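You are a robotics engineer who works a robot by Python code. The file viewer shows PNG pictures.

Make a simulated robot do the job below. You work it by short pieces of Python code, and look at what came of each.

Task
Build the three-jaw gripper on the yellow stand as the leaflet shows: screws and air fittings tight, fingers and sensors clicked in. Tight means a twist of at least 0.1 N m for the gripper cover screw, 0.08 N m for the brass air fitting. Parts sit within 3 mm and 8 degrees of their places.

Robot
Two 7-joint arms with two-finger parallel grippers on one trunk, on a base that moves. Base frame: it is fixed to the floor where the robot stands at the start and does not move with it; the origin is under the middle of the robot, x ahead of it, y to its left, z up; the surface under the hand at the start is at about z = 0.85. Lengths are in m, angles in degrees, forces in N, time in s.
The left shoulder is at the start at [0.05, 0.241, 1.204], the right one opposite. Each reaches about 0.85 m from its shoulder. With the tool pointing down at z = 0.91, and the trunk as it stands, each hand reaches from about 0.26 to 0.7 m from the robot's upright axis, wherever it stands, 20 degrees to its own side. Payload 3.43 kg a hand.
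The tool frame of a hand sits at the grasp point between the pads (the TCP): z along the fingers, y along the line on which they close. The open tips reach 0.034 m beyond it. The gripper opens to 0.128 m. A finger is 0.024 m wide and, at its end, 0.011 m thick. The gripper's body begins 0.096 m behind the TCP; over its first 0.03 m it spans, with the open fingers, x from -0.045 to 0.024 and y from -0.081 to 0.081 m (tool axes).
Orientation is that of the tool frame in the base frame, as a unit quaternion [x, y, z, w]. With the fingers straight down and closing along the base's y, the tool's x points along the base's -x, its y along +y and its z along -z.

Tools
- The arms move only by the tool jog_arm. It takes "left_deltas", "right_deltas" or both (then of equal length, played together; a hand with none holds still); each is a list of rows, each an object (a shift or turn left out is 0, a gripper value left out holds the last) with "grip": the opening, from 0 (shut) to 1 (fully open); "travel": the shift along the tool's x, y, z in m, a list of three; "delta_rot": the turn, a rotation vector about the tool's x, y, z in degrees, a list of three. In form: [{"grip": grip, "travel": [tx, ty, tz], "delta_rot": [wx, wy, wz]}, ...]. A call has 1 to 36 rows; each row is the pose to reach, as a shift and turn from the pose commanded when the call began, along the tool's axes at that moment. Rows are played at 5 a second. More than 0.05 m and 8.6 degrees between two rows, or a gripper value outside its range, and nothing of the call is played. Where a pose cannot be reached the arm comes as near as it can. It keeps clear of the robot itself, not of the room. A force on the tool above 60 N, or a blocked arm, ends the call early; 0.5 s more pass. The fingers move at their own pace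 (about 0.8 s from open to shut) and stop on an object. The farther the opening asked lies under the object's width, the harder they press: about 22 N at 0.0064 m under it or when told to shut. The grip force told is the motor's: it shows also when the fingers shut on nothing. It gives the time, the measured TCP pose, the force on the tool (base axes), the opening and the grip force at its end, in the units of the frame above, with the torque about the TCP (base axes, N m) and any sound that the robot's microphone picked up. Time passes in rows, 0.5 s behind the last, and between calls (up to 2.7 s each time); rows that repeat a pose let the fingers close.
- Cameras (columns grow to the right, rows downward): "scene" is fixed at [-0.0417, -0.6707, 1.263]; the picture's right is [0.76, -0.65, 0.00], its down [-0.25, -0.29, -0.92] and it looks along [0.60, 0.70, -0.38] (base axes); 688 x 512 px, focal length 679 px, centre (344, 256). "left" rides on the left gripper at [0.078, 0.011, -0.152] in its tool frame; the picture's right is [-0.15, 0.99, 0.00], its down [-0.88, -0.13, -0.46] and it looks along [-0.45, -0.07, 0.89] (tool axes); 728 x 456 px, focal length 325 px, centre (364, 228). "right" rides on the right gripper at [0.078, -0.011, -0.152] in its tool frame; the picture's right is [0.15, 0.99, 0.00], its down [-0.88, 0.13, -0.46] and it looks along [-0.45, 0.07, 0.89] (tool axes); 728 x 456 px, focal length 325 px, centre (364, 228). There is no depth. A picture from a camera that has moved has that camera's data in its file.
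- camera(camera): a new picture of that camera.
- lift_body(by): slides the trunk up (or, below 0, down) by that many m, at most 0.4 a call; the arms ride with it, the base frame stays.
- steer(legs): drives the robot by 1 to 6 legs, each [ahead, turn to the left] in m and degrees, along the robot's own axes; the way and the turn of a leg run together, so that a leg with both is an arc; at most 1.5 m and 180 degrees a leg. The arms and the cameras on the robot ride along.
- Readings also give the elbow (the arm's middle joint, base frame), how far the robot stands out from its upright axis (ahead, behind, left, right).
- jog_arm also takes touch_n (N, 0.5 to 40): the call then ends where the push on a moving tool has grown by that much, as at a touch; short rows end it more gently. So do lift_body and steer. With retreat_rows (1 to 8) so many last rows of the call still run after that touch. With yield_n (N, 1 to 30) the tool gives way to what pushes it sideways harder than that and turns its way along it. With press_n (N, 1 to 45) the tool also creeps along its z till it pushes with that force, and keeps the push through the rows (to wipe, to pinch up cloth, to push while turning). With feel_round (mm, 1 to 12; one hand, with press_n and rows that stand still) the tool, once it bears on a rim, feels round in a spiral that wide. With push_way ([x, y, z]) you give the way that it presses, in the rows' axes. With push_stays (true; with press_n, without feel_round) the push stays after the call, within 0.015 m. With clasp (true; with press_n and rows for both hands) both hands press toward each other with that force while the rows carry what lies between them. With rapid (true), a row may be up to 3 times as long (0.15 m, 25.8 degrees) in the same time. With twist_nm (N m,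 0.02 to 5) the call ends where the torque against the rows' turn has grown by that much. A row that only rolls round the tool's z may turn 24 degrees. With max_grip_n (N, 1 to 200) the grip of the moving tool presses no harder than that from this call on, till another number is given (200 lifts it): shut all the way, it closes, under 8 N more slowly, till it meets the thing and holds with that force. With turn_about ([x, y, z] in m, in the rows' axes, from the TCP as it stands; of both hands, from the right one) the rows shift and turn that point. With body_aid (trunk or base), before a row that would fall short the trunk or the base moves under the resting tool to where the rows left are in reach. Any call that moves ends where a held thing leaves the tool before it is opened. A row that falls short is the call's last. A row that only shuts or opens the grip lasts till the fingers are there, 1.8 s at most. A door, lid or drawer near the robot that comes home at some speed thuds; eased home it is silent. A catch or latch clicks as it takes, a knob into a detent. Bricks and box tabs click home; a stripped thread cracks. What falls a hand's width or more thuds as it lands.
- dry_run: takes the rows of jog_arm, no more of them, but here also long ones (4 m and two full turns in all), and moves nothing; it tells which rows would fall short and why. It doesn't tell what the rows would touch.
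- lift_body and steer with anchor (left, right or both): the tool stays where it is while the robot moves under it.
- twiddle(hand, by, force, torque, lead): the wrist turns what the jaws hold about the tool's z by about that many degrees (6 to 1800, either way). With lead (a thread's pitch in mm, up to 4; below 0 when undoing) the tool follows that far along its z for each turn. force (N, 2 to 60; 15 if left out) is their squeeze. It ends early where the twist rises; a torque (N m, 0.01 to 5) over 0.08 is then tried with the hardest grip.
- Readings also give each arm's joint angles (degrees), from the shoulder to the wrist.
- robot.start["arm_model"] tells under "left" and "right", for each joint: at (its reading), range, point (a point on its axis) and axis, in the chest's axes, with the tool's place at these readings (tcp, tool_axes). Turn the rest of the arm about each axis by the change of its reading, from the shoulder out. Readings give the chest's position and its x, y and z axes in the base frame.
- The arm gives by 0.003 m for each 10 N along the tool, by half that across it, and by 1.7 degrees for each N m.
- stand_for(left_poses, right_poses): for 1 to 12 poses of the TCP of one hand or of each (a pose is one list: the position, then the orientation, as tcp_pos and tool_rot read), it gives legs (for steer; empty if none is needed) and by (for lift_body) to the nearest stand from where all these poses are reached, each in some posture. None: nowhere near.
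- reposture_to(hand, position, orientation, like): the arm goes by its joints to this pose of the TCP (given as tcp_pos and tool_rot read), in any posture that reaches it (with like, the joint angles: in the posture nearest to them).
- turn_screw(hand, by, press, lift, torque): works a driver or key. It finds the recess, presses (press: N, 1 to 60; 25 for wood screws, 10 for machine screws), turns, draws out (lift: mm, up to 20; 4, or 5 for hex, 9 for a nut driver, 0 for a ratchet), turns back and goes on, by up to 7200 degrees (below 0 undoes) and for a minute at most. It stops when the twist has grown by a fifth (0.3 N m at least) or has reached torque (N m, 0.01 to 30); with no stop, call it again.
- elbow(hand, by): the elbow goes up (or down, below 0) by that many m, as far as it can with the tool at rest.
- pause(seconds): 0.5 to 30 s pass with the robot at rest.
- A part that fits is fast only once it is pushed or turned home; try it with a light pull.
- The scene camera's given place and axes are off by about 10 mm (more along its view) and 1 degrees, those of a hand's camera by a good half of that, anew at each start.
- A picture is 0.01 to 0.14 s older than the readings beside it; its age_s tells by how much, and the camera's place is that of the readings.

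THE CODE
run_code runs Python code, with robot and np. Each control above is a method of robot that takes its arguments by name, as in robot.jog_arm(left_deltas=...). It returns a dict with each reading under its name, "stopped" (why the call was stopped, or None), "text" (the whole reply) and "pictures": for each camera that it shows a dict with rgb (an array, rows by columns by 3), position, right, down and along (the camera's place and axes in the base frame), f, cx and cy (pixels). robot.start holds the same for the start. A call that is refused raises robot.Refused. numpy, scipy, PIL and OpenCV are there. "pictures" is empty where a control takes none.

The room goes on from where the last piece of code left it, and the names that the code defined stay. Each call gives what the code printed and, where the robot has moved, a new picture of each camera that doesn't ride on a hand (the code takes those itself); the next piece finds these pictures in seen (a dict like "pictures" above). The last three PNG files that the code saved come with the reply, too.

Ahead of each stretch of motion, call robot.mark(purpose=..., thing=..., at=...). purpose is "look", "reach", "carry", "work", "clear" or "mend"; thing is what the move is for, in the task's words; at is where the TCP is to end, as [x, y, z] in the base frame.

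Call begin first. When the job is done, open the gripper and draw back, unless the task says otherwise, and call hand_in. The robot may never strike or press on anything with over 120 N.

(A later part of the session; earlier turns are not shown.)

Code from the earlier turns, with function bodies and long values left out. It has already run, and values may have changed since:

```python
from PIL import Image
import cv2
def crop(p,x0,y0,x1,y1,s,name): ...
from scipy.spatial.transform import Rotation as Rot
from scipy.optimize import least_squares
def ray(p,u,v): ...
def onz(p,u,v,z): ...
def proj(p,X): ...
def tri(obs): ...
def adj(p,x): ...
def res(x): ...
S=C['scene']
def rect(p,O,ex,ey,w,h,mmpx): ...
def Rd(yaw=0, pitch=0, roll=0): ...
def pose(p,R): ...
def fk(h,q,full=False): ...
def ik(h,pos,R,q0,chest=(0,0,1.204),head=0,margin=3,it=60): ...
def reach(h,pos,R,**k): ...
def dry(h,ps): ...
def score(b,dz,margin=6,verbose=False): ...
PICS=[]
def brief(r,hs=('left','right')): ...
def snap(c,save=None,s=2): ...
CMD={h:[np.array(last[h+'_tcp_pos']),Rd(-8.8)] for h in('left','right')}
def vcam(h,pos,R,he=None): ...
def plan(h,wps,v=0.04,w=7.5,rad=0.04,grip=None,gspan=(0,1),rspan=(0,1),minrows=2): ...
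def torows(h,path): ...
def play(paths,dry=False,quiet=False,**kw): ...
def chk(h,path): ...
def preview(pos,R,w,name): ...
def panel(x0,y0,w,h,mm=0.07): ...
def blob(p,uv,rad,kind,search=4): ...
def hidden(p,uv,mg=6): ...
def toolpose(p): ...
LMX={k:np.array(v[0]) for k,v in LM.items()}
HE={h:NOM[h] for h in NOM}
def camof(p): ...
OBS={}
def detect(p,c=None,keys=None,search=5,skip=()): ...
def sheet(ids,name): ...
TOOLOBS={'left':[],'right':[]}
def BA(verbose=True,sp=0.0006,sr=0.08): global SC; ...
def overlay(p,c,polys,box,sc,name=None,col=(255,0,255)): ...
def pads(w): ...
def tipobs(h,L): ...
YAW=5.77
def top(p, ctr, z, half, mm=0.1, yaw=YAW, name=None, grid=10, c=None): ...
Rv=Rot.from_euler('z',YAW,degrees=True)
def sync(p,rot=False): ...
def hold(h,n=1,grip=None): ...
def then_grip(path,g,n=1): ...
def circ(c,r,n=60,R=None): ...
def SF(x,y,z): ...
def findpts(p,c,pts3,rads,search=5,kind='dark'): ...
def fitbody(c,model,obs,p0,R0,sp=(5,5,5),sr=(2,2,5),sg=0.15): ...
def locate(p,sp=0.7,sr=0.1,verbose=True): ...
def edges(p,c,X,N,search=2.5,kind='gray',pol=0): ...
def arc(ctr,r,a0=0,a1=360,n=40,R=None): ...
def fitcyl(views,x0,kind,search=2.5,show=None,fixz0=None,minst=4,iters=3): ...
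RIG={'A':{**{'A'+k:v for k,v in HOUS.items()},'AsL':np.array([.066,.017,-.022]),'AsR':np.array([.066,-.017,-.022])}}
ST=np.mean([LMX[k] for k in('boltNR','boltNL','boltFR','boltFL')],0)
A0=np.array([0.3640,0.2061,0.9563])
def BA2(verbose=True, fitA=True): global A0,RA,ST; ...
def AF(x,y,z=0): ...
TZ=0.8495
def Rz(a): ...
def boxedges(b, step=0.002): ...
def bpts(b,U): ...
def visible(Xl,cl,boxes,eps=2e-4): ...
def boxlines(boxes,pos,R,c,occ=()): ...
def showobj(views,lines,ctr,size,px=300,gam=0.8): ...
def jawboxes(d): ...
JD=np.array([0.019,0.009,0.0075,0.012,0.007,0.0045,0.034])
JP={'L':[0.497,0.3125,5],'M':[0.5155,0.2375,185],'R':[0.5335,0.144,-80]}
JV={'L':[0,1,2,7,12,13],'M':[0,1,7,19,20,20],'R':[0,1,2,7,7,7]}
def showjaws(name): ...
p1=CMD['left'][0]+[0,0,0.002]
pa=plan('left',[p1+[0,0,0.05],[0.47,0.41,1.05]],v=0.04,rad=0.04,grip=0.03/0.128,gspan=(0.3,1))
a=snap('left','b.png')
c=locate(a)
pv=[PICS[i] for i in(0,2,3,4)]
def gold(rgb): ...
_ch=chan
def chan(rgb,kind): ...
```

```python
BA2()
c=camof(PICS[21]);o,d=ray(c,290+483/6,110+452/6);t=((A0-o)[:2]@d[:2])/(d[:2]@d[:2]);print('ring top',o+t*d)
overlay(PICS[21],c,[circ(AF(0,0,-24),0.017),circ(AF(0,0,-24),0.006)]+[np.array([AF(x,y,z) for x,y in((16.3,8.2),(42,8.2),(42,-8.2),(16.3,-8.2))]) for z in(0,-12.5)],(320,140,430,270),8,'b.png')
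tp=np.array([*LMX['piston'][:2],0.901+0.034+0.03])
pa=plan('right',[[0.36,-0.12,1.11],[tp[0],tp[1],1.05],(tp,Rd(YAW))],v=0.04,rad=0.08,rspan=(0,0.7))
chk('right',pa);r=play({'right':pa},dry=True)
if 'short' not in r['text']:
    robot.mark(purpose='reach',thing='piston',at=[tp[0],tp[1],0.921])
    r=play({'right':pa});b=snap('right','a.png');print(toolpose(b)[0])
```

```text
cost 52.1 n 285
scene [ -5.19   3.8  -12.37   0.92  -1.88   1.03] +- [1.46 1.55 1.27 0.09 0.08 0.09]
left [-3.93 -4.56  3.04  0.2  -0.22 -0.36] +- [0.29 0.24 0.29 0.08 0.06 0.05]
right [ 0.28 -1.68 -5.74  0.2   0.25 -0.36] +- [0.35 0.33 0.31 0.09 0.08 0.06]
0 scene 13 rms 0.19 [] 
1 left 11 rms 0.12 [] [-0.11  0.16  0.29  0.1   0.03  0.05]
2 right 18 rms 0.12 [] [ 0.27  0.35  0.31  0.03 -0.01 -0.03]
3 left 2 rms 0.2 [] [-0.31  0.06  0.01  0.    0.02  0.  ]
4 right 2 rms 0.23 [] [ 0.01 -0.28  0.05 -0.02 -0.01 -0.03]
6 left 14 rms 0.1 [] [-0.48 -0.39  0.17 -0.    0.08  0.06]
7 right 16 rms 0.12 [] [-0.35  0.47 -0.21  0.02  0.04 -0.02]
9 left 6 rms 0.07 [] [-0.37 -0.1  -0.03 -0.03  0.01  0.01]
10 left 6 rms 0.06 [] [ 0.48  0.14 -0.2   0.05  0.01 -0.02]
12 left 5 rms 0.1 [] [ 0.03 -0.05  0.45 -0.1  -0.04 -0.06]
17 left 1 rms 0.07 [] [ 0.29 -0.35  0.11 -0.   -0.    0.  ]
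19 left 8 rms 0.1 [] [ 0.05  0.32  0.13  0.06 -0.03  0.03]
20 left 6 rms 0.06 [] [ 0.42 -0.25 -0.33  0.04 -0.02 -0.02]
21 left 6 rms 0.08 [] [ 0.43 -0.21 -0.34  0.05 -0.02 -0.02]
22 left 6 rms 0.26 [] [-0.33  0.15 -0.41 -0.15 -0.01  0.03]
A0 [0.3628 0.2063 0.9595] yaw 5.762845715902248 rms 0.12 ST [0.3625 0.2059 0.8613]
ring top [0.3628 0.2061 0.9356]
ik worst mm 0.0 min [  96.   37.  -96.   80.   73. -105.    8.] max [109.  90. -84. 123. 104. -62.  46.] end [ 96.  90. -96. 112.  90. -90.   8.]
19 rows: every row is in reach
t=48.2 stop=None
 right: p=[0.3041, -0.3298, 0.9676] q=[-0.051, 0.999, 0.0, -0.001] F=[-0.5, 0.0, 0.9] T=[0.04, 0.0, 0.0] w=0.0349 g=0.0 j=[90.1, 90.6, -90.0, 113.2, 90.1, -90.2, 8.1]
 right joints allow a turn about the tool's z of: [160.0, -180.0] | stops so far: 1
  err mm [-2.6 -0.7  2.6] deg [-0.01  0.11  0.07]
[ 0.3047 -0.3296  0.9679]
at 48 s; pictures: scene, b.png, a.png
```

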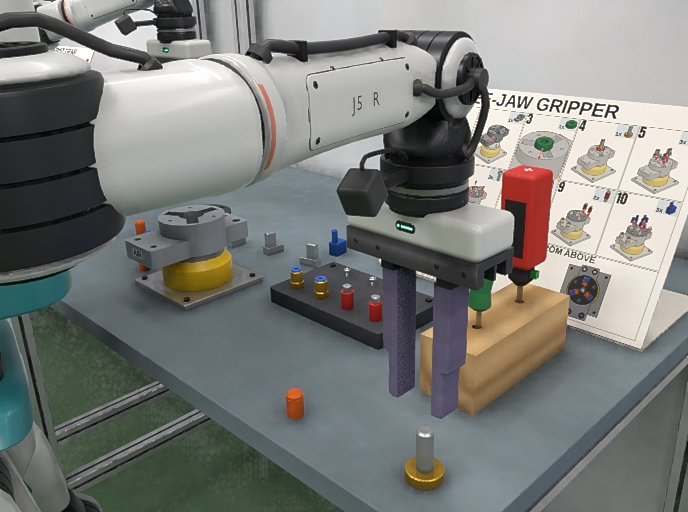

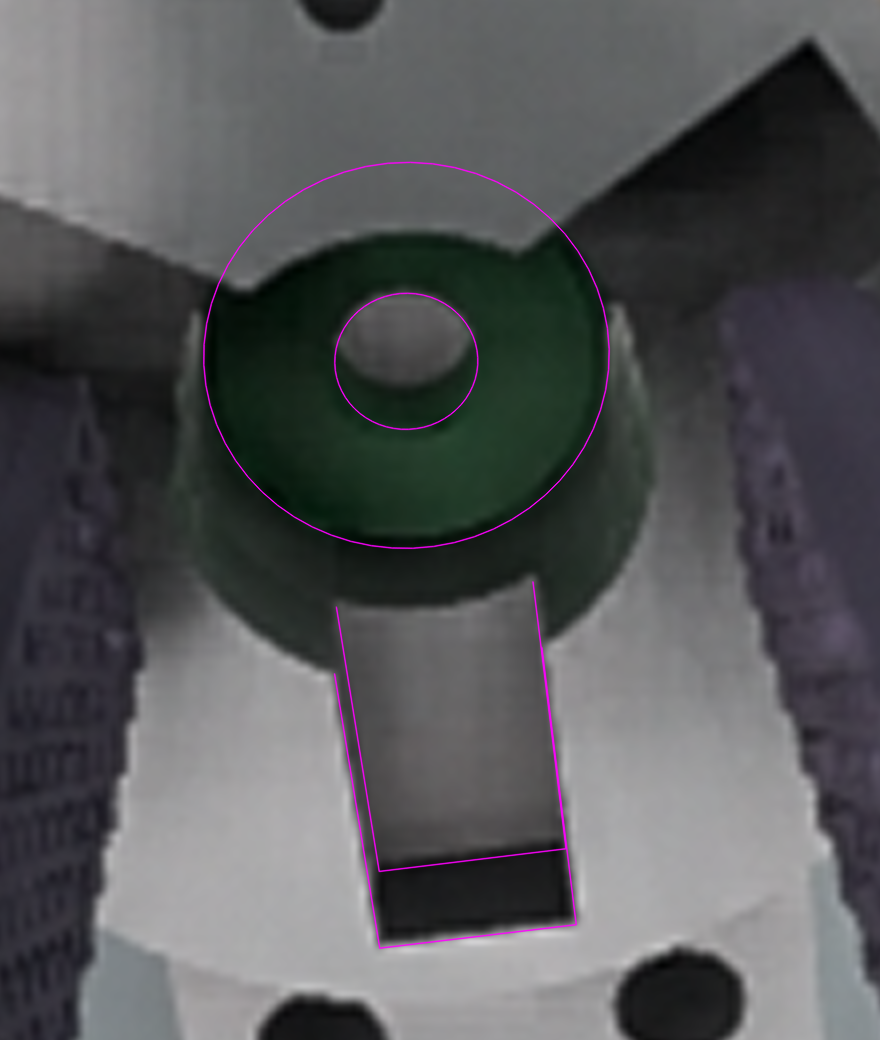

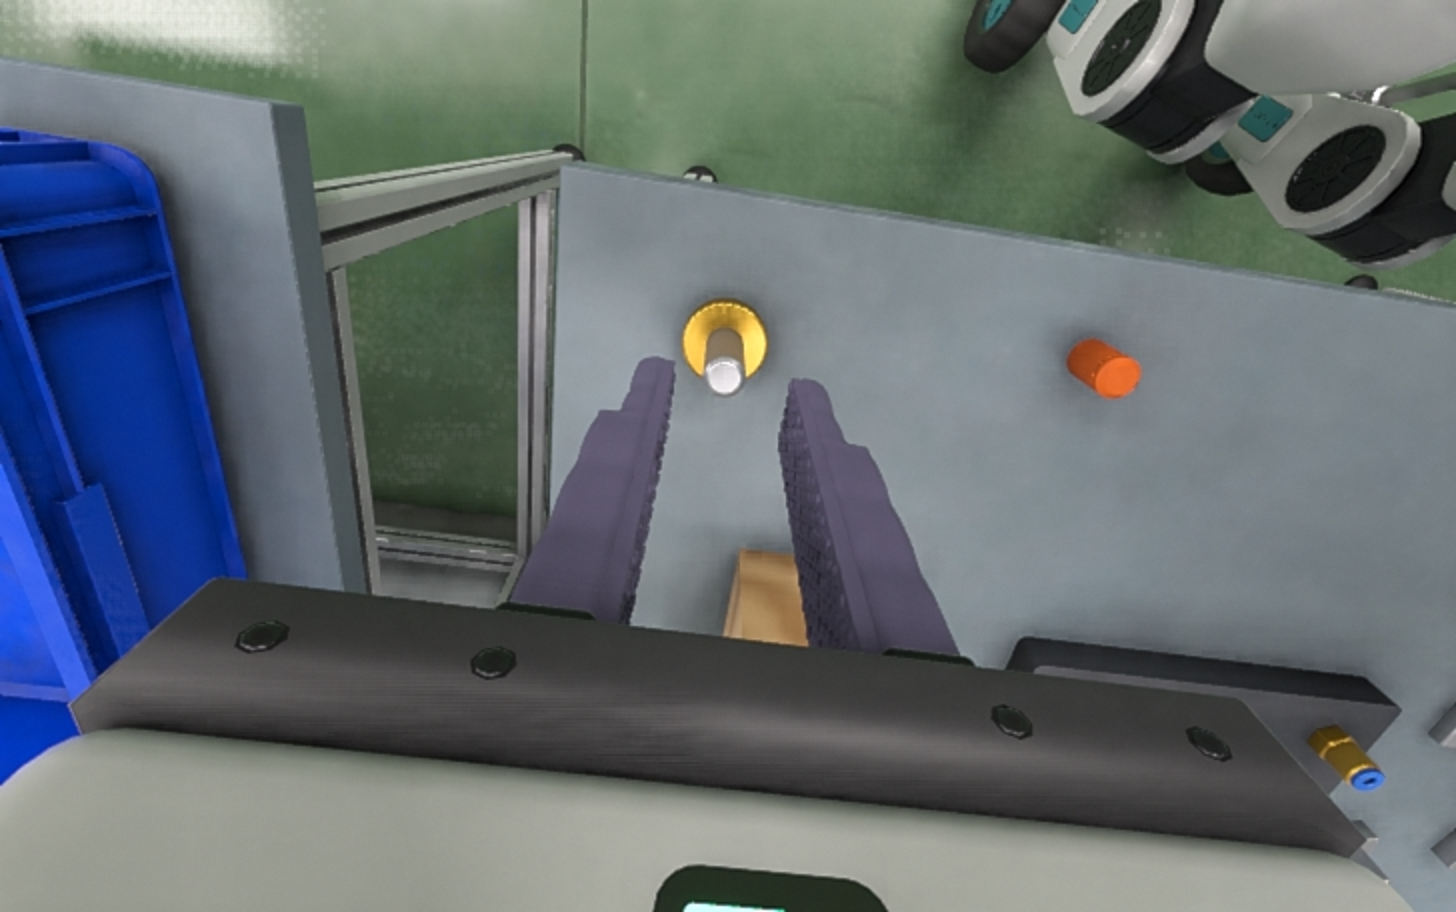

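```python
detect(b,keys=['or3'])
c=camof(b);bl=blob(b,(362.3,188),9.5,'gray',3);print(bl)
OBS[b['id']]['piston']=np.array([724.3,375.5])/2;OBS[b['id']]['tcorner']=np.array([560.5,166])/2
BA2(False);c=camof(b);print(b['fit'][0],LMX['piston'],LMX['or3'])
pis=fitcyl([b],[*LMX['piston'][:2],TZ+.001,TZ+0.009,0.0175],'gold',show='c.png',fixz0=TZ+.001)
sync(b)
g=np.r_[pis[:2],LMX['piston'][2]+0.034-0.019]
r=play({'right':then_grip(plan('right',[g],v=0.025),0.0)})
b1=snap('right','a.png');gz=toolpose(b1)[0];print(gz)
```

```text
(array([362.0187, 188.2581]), np.float64(8.355065914064465))
A0 [0.3629 0.2062 0.9595] yaw 5.776921718047179 rms 0.11 ST [0.3627 0.2059 0.8612]
[ 0.3045 -0.329   0.9677] [ 0.3069 -0.3297  0.9   ] [ 0.2759 -0.1726  0.865 ]
cyl [ 0.3095 -0.329   0.8505  0.8533  0.0188] rms 0.13 42
t=49.9 stop=None
 right: p=[0.308, -0.3294, 0.9145] q=[-0.051, 0.999, 0.0, -0.001] F=[0.2, -0.3, -0.4] T=[-0.02, 0.0, -0.05] w=0.0153 g=22.0 j=[84.2, 88.8, -93.7, 111.3, 86.4, -81.3, 8.3]
 right joints allow a turn about the tool's z of: [160.0, -180.0] | stops so far: 1
  err mm [-1.5 -0.4 -0.5] deg [-0.01  0.11  0.07]
[ 0.3098 -0.3302  0.9152]
at 50 s; pictures: scene, c.png, a.png
```

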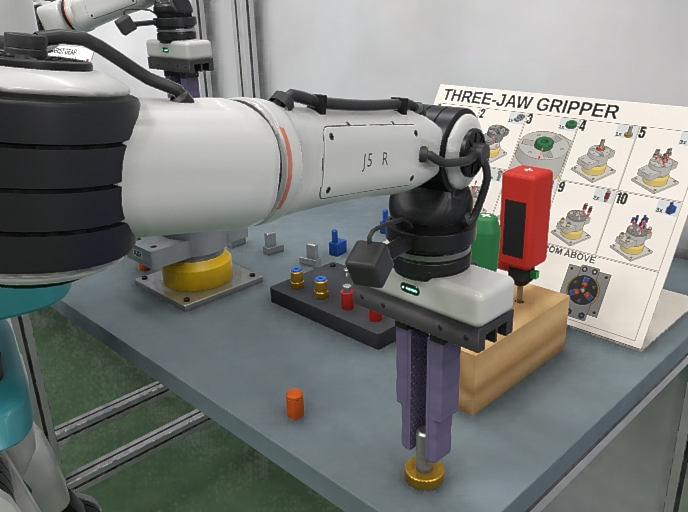

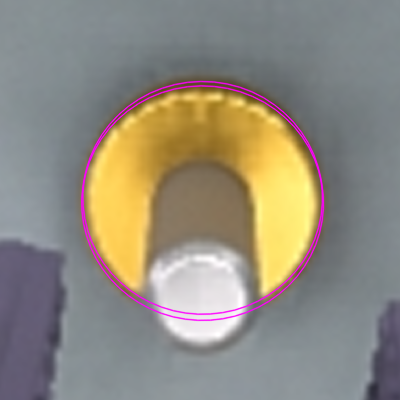

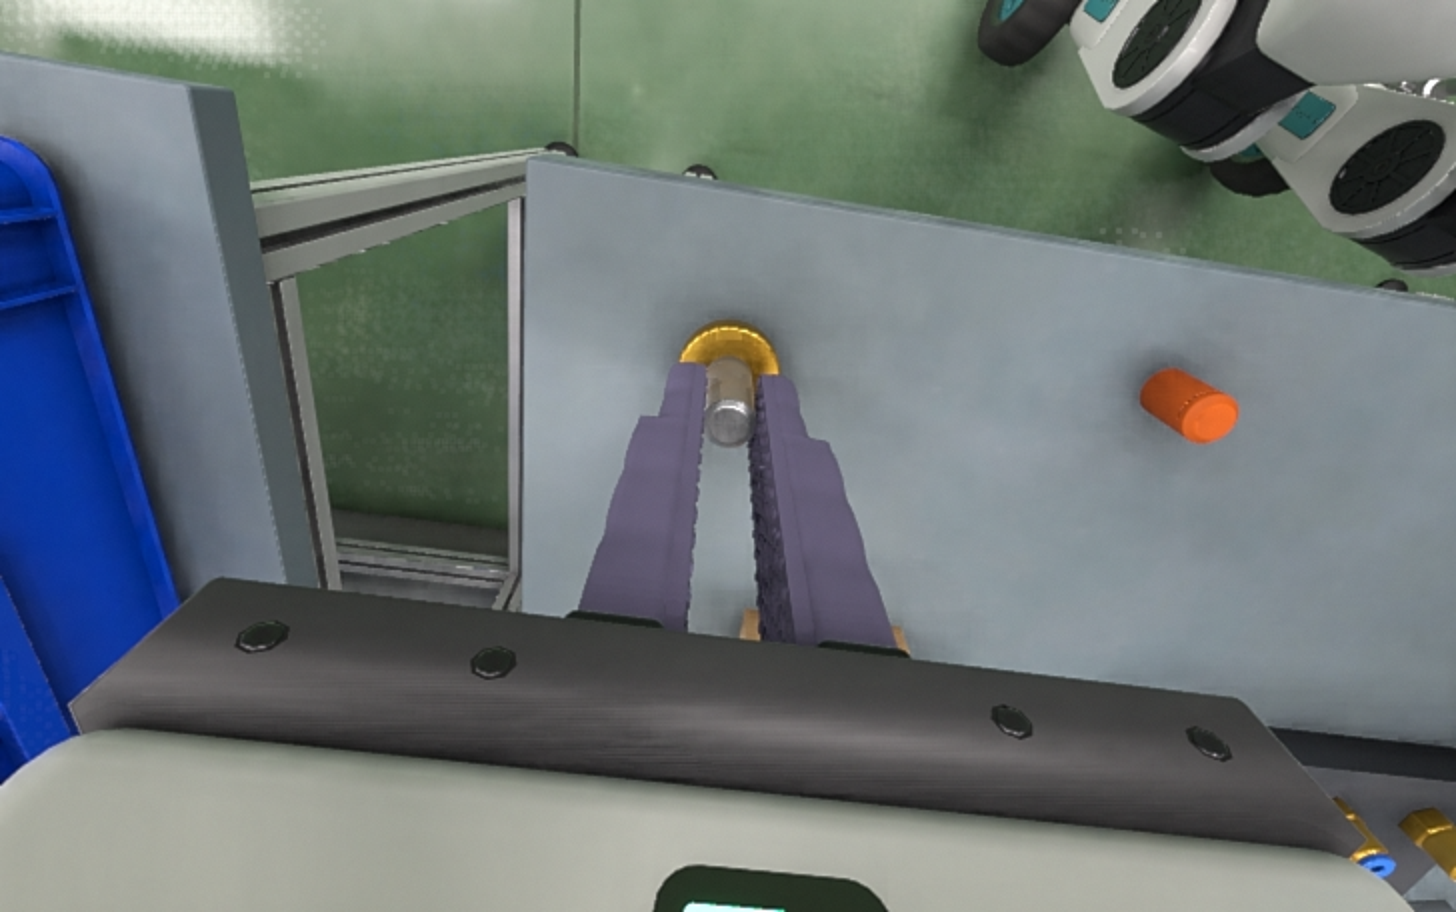

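```python
detect(b1,keys=['or3']);locate(b1)
gz=b1['fit'][0].copy();off=LMX['piston'][:2]-gz[:2];print(off)
PB=gz[2]-TZ
tp=np.r_[A0[:2]-off,A0[2]+PB+0.006]
pa=plan('right',[[gz[0],gz[1],1.04],[tp[0],tp[1],1.06],tp],v=0.045,rad=0.09)
chk('right',pa)
robot.mark(purpose='carry',thing='piston',at=[tp[0],tp[1],0.9356+PB])
r=play({'right':pa});b=snap('right','a.png');detect(b);BA2();print(b['fit'][0])
c=camof(b);dz=b['fit'][0][2]-gz[2];ctr=np.r_[b['fit'][0][:2]+off,0]
q=dict(rgb=np.uint8(255*(b['rgb']/255.)**0.7))
overlay(q,c,[circ(ctr+[0,0,TZ+dz+z],rr) for z,rr in((0.001,.0175),(0.009,.0175),(0.0505,.0075))]+[circ(A0,.0182)],(315,130,415,250),9,'b.png');
```

```text
loc 24 [ 0.3094 -0.3296  0.9156] d [-0.46  0.54  0.35  0.03  0.01  0.02] vs cmd mm [-0.1 -0.6  0.6] deg [-0.03  0.19  0.06] {'or3': 0.1}
[-0.0025 -0.    ]
ik worst mm 0.1 min [  85.   -1.  -93.   97.   87. -102.    8.] max [101.  90. -82. 127. 103. -82.  84.] end [ 99.  -1. -87.  97. 100. -92.  84.]
t=54.1 stop=None
 right: p=[0.3657, 0.2063, 1.034] q=[-0.051, 0.999, 0.0, -0.001] F=[0.1, 0.6, -1.4] T=[-0.02, -0.05, -0.01] w=0.0153 g=22.1 j=[99.4, -1.1, -86.4, 96.7, 99.8, -92.2, 83.8]
 right joints allow a turn about the tool's z of: [90.0, -250.0] | stops so far: 1
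  err mm [0.4 0.  2.5] deg [-0.01  0.11  0.07]
cost 78.0 n 313
scene [ -4.02   4.29 -12.72   0.94  -1.92   1.04] +- [1.33 1.43 1.17 0.08 0.07 0.08]
left [-3.84 -4.65  3.1   0.16 -0.19 -0.38] +- [0.27 0.22 0.27 0.08 0.06 0.04]
right [ 0.4  -1.6  -5.65  0.16  0.24 -0.35] +- [0.31 0.28 0.29 0.08 0.07 0.05]
0 scene 13 rms 0.19 [] 
1 left 11 rms 0.12 [] [-0.16  0.    0.27  0.1   0.04  0.05]
2 right 18 rms 0.12 [] [ 0.37  0.15  0.46  0.03 -0.    0.01]
3 left 2 rms 0.23 [] [-0.2  -0.22  0.1  -0.02  0.02  0.  ]
4 right 2 rms 0.29 [] [-0.02 -0.46  0.11 -0.04 -0.01 -0.05]
6 left 14 rms 0.12 [] [-0.58 -0.51  0.25 -0.    0.1   0.07]
7 right 16 rms 0.12 [] [-0.35  0.36 -0.06  0.02  0.04  0.02]
9 left 6 rms 0.07 [] [-0.25 -0.09  0.03 -0.03  0.01  0.02]
10 left 6 rms 0.06 [] [ 0.68  0.19 -0.12  0.05  0.   -0.01]
12 left 5 rms 0.12 [] [ 0.12 -0.16  0.39 -0.1  -0.04 -0.07]
17 left 1 rms 0.08 [] [ 0.39 -0.32  0.15 -0.   -0.    0.  ]
19 left 8 rms 0.08 [] [ 0.13  0.22  0.08  0.05 -0.03  0.03]
20 left 6 rms 0.07 [] [ 0.5  -0.37 -0.37  0.04 -0.02 -0.02]
21 left 6 rms 0.09 [] [ 0.51 -0.33 -0.38  0.05 -0.03 -0.02]
22 left 6 rms 0.27 [] [-0.37  0.11 -0.36 -0.17 -0.01  0.03]
23 right 3 rms 0.17 [] [-0.05  0.37 -0.33 -0.   -0.    0.01]
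24 right 1 rms 0.07 [] [-0.29  0.34  0.23  0.02  0.01  0.01]
25 right 10 rms 0.4 ['boltFR'] [-0.41  0.72 -0.45 -0.    0.01 -0.09]
A0 [0.3629 0.2061 0.9594] yaw 5.801848407777925 rms 0.2 ST [0.3628 0.2057 0.8613]
[0.3665 0.2072 1.0331]
at 54 s; pictures: scene, a.png, b.png
```

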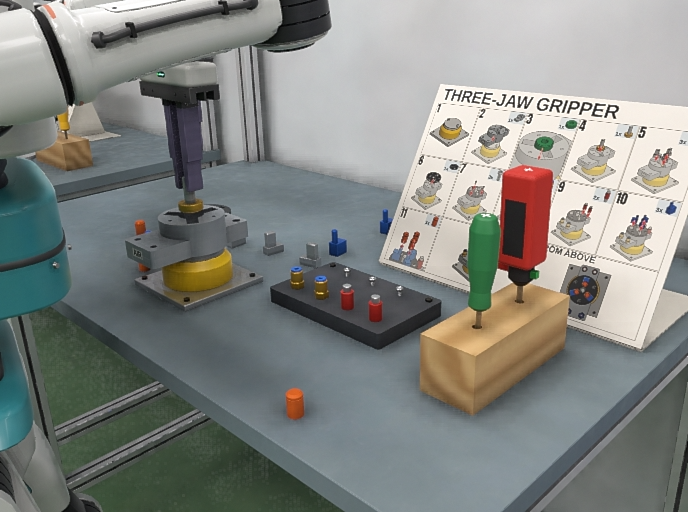

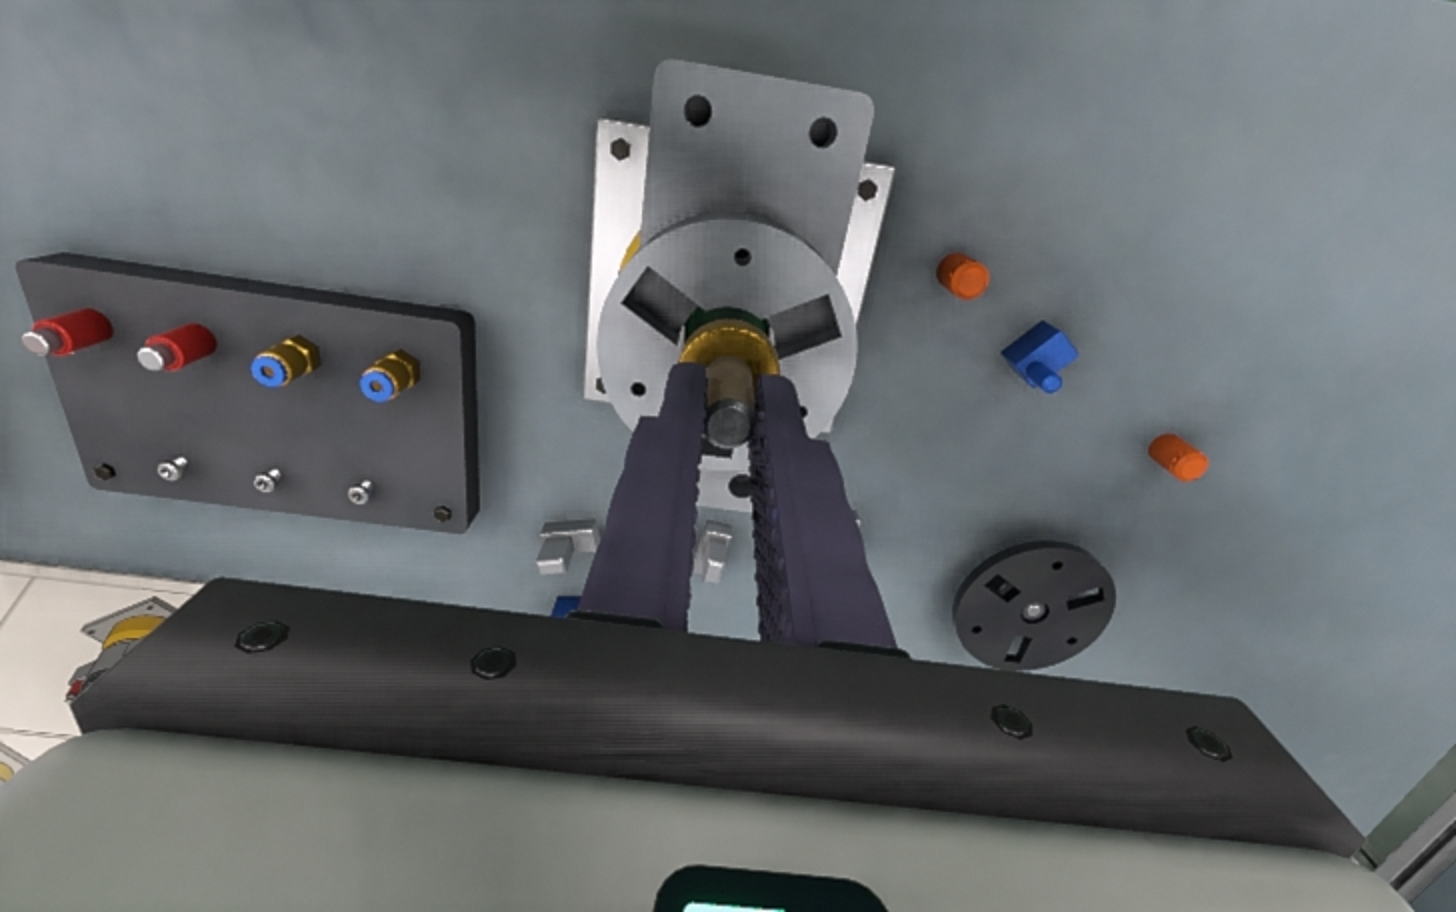

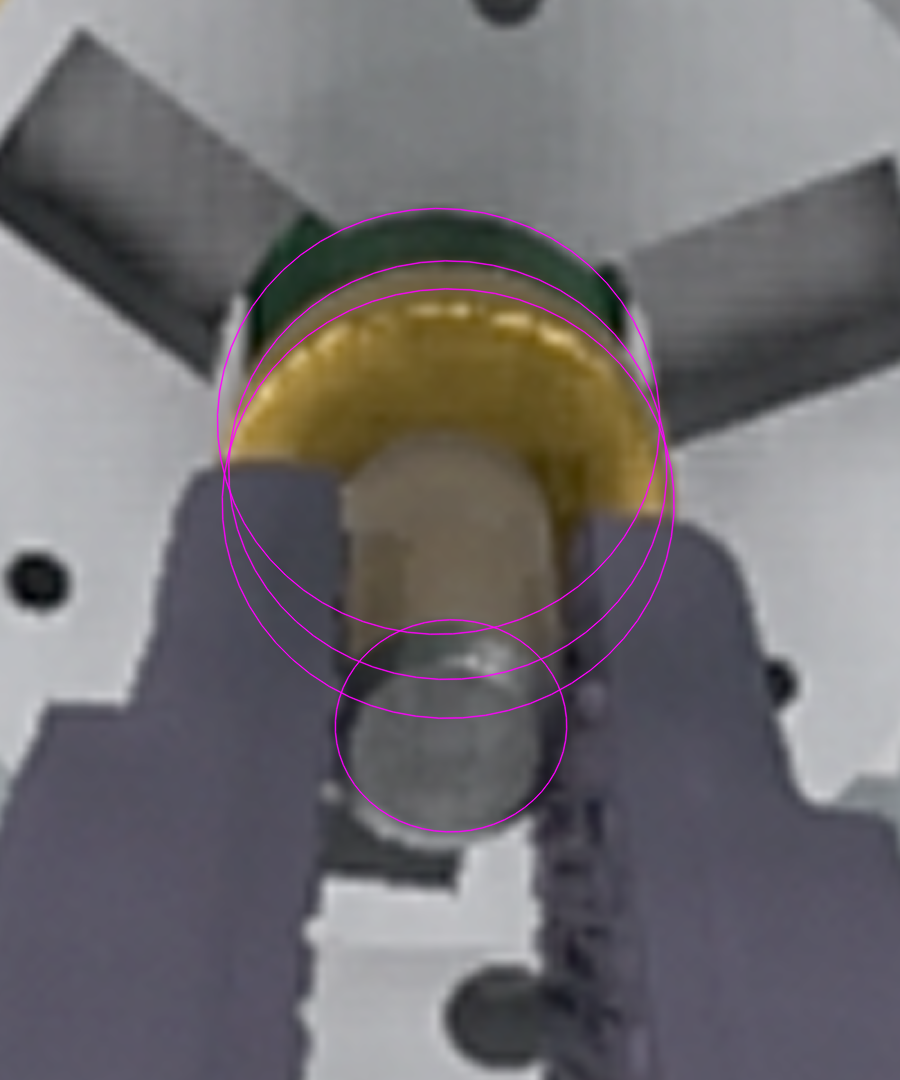

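```python
OBS[b['id']].pop('boltFR');BA2(False);locate(b);sync(b)
p1=np.r_[A0[:2]-off,CMD['right'][0][2]];print((p1-CMD['right'][0])*1000)
zf=0.9356+PB
pa=[(np.r_[p1[:2],z],CMD['right'][1],None) for z in np.r_[p1[2]-0.001,np.arange(p1[2]-0.004,zf-0.003,-0.003)]]
r=play({'right':pa},touch_n=5)
b=snap('right');detect(b,skip=['boltFR','boltFL']);c=locate(b);print('piston bottom',b['fit'][0][2]-PB)
overlay(dict(rgb=np.uint8(255*(b['rgb']/255.)**0.7)),c,[circ(A0,.0182)],(290,110,440,270),6,'b.png');
```

```text
A0 [0.3629 0.2061 0.9594] yaw 5.8076720981591405 rms 0.24 ST [0.3627 0.2058 0.8611]
 loc 25 [0.366  0.2072 1.0329] d [-0.83  0.78 -0.6  -0.02 -0.12 -0.11] vs cmd mm [0.7 1.  1.4] deg [-0.08  0.01 -0.03] {'boltNR': 0.2, 'boltNL': 0.2, 'or1': 0.2, 'or2': 0.5, 'c0': 0.2, 'c1': 0.3, 'c2': 0.1, 'trL': 0.2, 'trR': 0.1, 'Ah0': 0.2, 'AairL': 0.1, 'AairR': 0.2}
[-0.6049 -1.0841  0.    ]
t=56.6 stop=stopped in row 10 (right hand): the force on the tool changed by as much as was asked; the commanded pose now lies on the row's line, as far along as the tool got
 right: p=[0.3653, 0.2061, 1.0086] q=[-0.05, 0.999, -0.003, -0.004] F=[-3.3, -1.5, -1.4] T=[-0.07, 0.11, 0.02] w=0.0153 g=22.4 j=[97.6, -1.4, -89.4, 97.0, 98.0, -89.9, 83.9]
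 right joints allow a turn about the tool's z of: [90.0, -250.0] | stops so far: 1 | stopped in row 10 (right hand): the force on the tool changed by as much as was asked; the commanded pose now lies on the row's line, as far along as the tool got
  err mm [0. 0. 0.] deg [-0.37  0.44 -0.04]
 loc 26 [0.3655 0.2071 1.0093] d [-1.41  1.26  0.65 -0.02 -0.15 -0.02] vs cmd mm [0.2 1.  0.7] deg [-0.45  0.31 -0.01] {'boltNR': 0.3, 'boltNL': 0.3, 'or1': 0.2, 'or2': 0.7, 'c0': 0.1, 'trL': 0.4, 'trR': 0.2, 'Ah0': 0.1, 'AairL': 0.2, 'AairR': 0.2}
piston bottom 0.9431956673578105
at 57 s; pictures: scene, b.png
```

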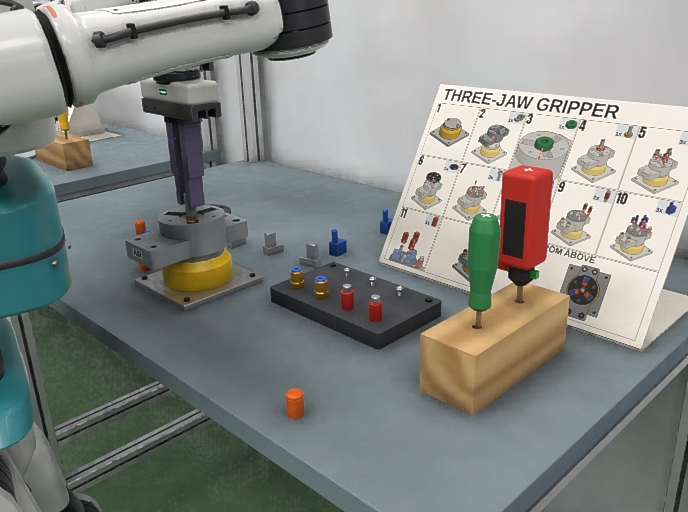

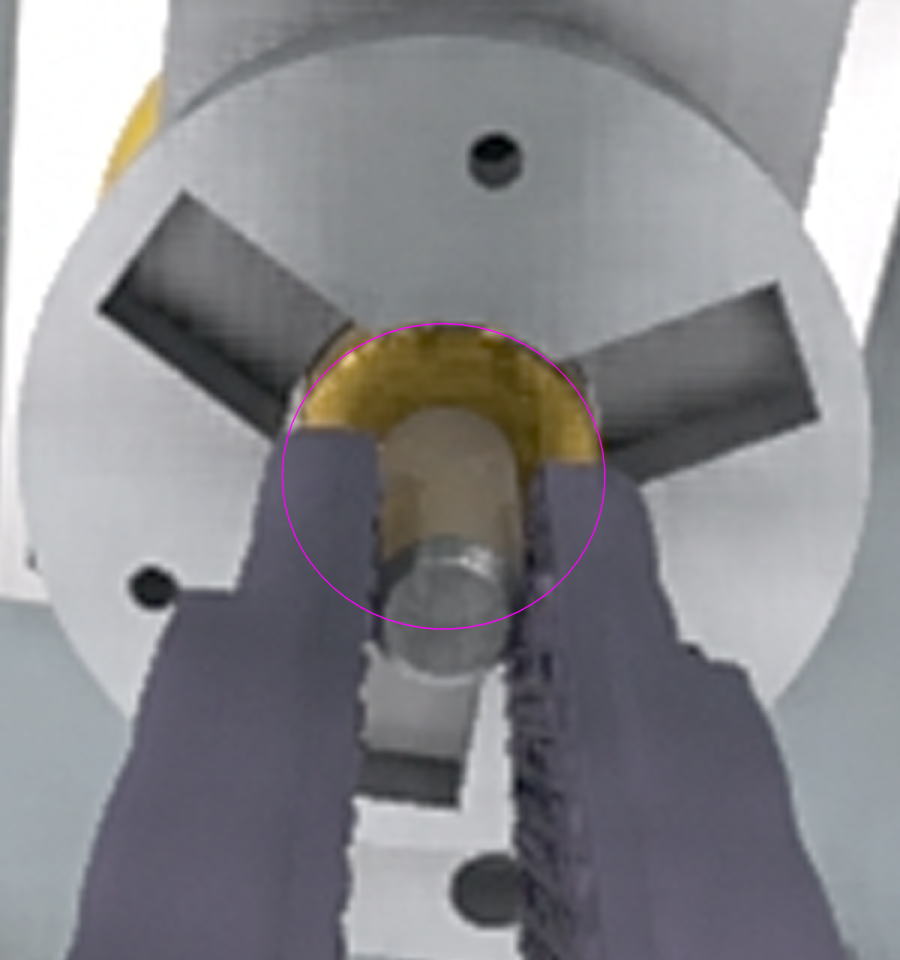

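```python
p1=CMD['right'][0]+[-0.0010,-0.0005,0];p1[2]=1.009;CMD['right'][0][2]=1.009
pa=[(np.r_[p1[:2],z],CMD['right'][1],None) for z in np.r_[1.009,1.007,1.005,1.003,1.001,0.9995,0.998]]
r=play({'right':pa},touch_n=6)
b=snap('right');detect(b,skip=['boltFR','boltFL']);c=locate(b);print('piston bottom',b['fit'][0][2]-PB)
overlay(dict(rgb=np.uint8(255*(b['rgb']/255.)**0.7)),c,[circ(A0,.0182)],(290,110,440,270),6,'b.png');
```

```text
t=58.3 stop=None
 right: p=[0.3651, 0.2063, 0.9991] q=[-0.05, 0.999, 0.0, -0.002] F=[0.5, -0.6, -0.8] T=[0.01, 0.0, -0.02] w=0.0153 g=21.7 j=[96.6, -1.2, -90.3, 97.7, 96.8, -88.9, 84.3]
 right joints allow a turn about the tool's z of: [90.0, -250.0] | stops so far: 1
  err mm [0.8 0.7 1.1] deg [-0.01  0.23 -0.04]
 loc 27 [0.3652 0.2071 0.9996] d [-1.17  0.87  0.74 -0.22 -0.17  0.02] vs cmd mm [0.9 1.5 1.6] deg [-0.39  0.11 -0.04] {'boltNR': 0.2, 'boltNL': 0.6, 'or1': 0.1, 'or2': 1.0, 'c0': 0.1, 'trL': 0.9, 'trR': 0.4, 'Ah0': 0.1, 'AairL': 0.1, 'AairR': 0.1}
piston bottom 0.9335026183519821
at 58 s; pictures: scene, b.png
```

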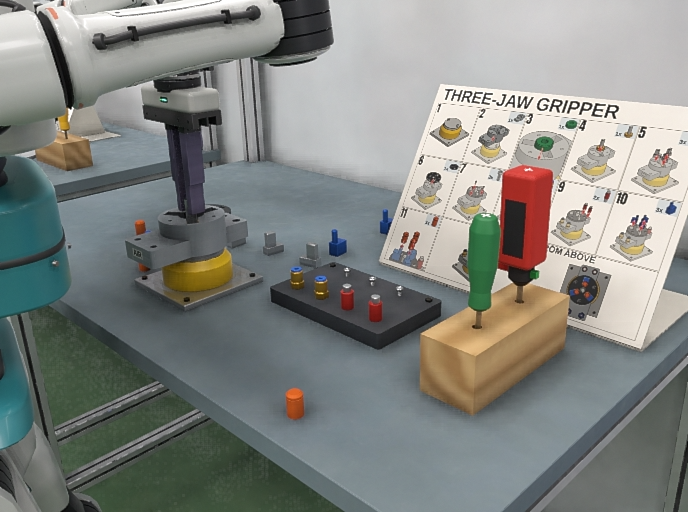

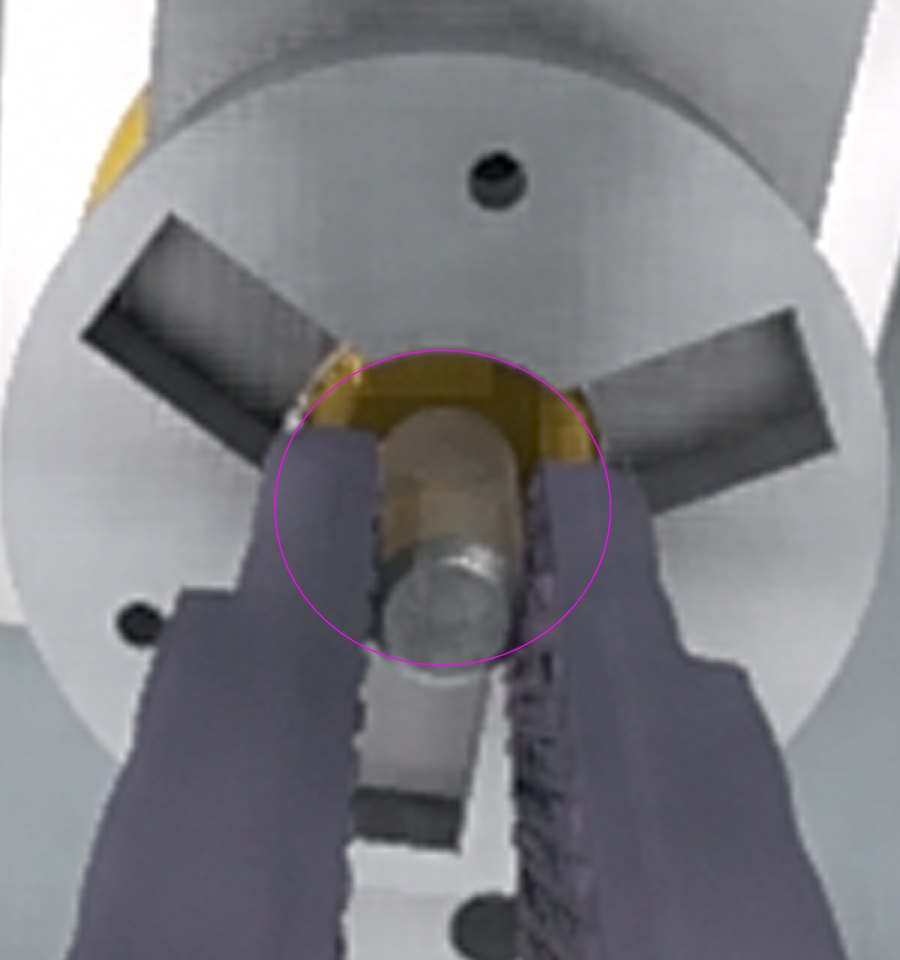

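```python
robot.mark(purpose='clear',thing='piston',at=[0.365,0.207,1.07])
r=play({'right':hold('right',1,0.03/0.128)})
b=snap('right')
def locA(p,skip=('boltFR','boltFL'),verbose=True,upd=True,search=5):
    """camera pose from the fixed marks, then the housing's place from its own holes"""
    global A0,RA
    o=detect(p,skip=skip,search=search);keep={k:o.pop(k) for k in list(o) if k[0]=='A'}
    c=locate(p,verbose=verbose)
    if len(keep)>=2:
        M=np.array([RIG['A'][k] for k in keep]);U=np.array(list(keep.values()))
        s=least_squares(lambda x:np.r_[(proj(c,A0+np.r_[x[:2],x[3]]/1000+(Rz(x[2])*RA).apply(M))-U).ravel()/.15,x[:2]/1.,x[2]/.5,x[3]/.3],np.zeros(4),loss='soft_l1',f_scale=2)
        if verbose:print('  housing shift mm/deg',np.round(s.x,2),list(keep),'rms',np.round(np.sqrt(np.mean(s.fun[:-4]**2))*.15,2))
        p['A']=(A0+np.r_[s.x[:2],s.x[3]]/1000,Rz(s.x[2])*RA)
        if upd:
            A0=np.r_[p['A'][0][:2],A0[2]];RA=p['A'][1]
            for k,v in RIG['A'].items():LMX[k]=A0+RA.apply(v)
    return c
for i in(25,26,27):locA(PICS[i],upd=False)
c=locA(b)
overlay(dict(rgb=np.uint8(255*(b['rgb']/255.)**0.7)),c,[circ(A0,.0182),circ(AF(0,0,26),.0065)],(290,110,440,270),6,'b.png');
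Image.fromarray(np.hstack([overlay(PICS[0],S,[],(460,155,590,325),5),overlay(PICS[7],S,[],(0,150,150,320),5),overlay(PICS[2],S,[],(60,130,190,300),5)])).save('a.png')
```

```text
t=59.0 stop=None
 right: p=[0.365, 0.2066, 0.9974] q=[-0.05, 0.999, 0.0, -0.002] F=[0.2, -0.8, -1.3] T=[0.0, 0.02, -0.02] w=0.0302 g=0.0 j=[96.5, -1.2, -90.4, 97.7, 96.6, -88.8, 84.3]
 right joints allow a turn about the tool's z of: [90.0, -250.0] | stops so far: 1
  err mm [ 0.7  1.  -0.6] deg [-0.01  0.23 -0.04]
 loc 25 [0.3666 0.2071 1.0332] d [-0.28  0.64 -0.31 -0.01  0.03 -0.09] vs cmd mm [ 2.3  1.5 35.2] deg [-0.07  0.16 -0.01] {'boltNR': 0.0, 'boltNL': 0.1, 'or1': 0.2, 'or2': 0.4, 'c0': 0.3, 'c1': 0.2, 'c2': 0.1, 'trL': 0.2, 'trR': 0.1}
  housing shift mm/deg [ 0.42 -0.18 -0.01  0.14] ['Ah0', 'AairL', 'AairR'] rms 0.07
 loc 26 [0.3658 0.2074 1.01  ] d [-1.11  1.5   1.43 -0.18 -0.07 -0.  ] vs cmd mm [ 1.5  1.8 12. ] deg [-0.61  0.4   0.  ] {'boltNR': 0.2, 'boltNL': 0.3, 'or1': 0.1, 'or2': 0.9, 'c0': 0.1, 'trL': 0.9, 'trR': 0.6}
  housing shift mm/deg [0.28 0.12 0.1  0.29] ['Ah0', 'AairL', 'AairR'] rms 0.09
 loc 27 [0.3654 0.207  0.9997] d [-0.91  0.79  0.89 -0.21 -0.08  0.03] vs cmd mm [1.1 1.4 1.7] deg [-0.39  0.19 -0.03] {'boltNR': 0.2, 'boltNL': 0.6, 'or1': 0.1, 'or2': 0.9, 'c0': 0.1, 'trL': 0.9, 'trR': 0.6}
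  housing shift mm/deg [ 0.19 -0.04  0.06  0.16] ['Ah0', 'AairL', 'AairR'] rms 0.06
 loc 28 [0.3653 0.207  0.9986] d [-0.44  0.98  1.06 -0.22 -0.11 -0.04] vs cmd mm [1.  1.4 0.6] deg [-0.38  0.16 -0.02] {'boltNR': 0.3, 'boltNL': 0.6, 'or1': 0.1, 'or2': 1.0, 'c0': 0.0, 'trL': 0.8, 'trR': 0.5}
  housing shift mm/deg [ 0.2  -0.08  0.04  0.4 ] ['Ah0', 'AairL', 'AairR', 'AsL'] rms 0.05
at 59 s; pictures: scene, b.png
```

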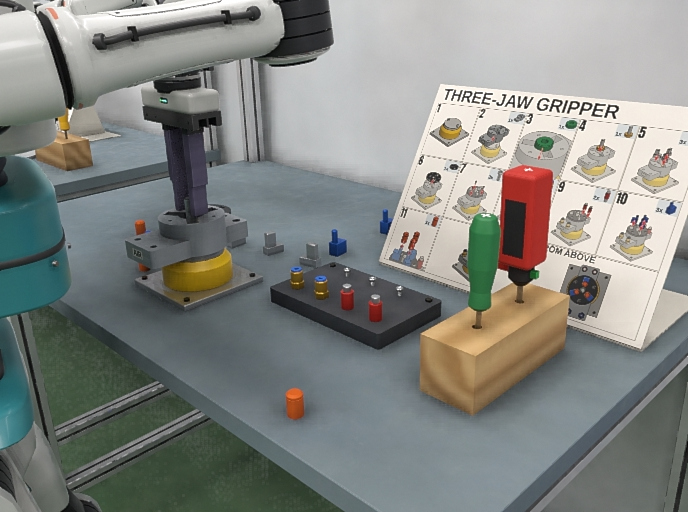

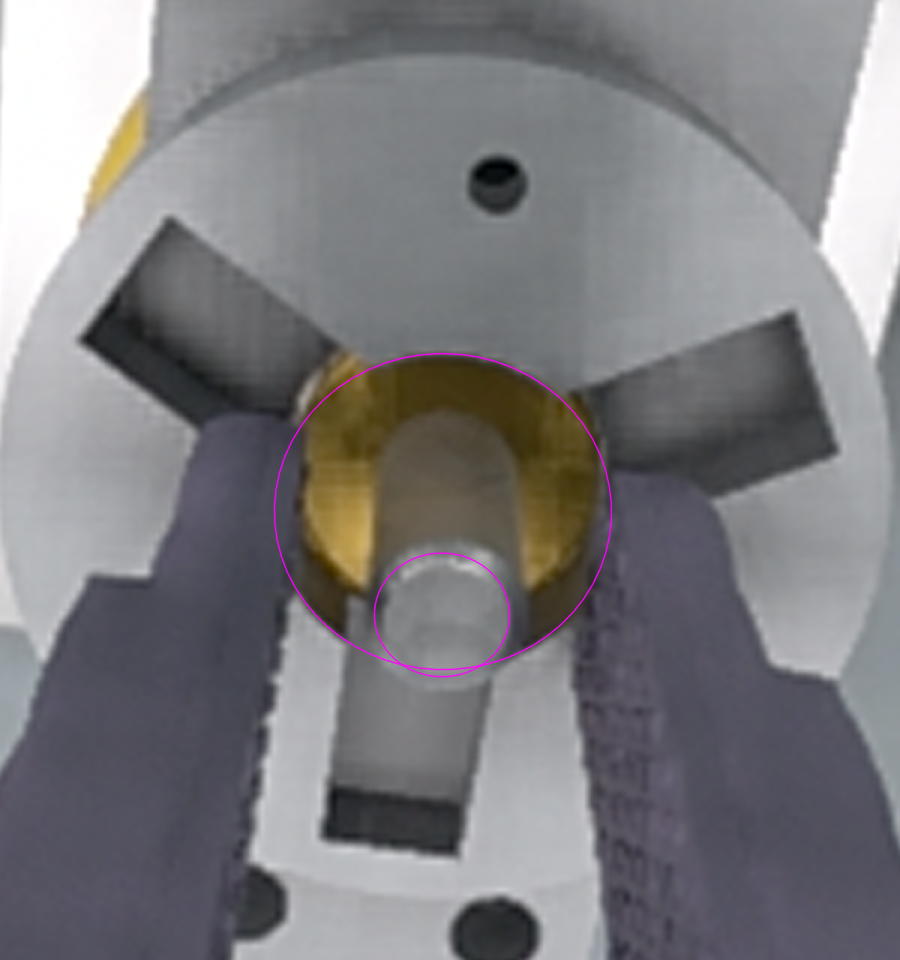

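```python
Image.fromarray(np.hstack([overlay(PICS[0],S,[],(480,155,590,325),5),overlay(PICS[7],S,[],(0,150,140,320),5),overlay(PICS[2],S,[],(60,130,190,300),5)])).save('a.png')
Image.fromarray(np.hstack([overlay(PICS[0],S,[],(490,245,550,310),14),overlay(PICS[7],S,[],(70,210,135,275),14)])).save('b.png')
```

```text
at 59 s; pictures: a.png, b.png
```

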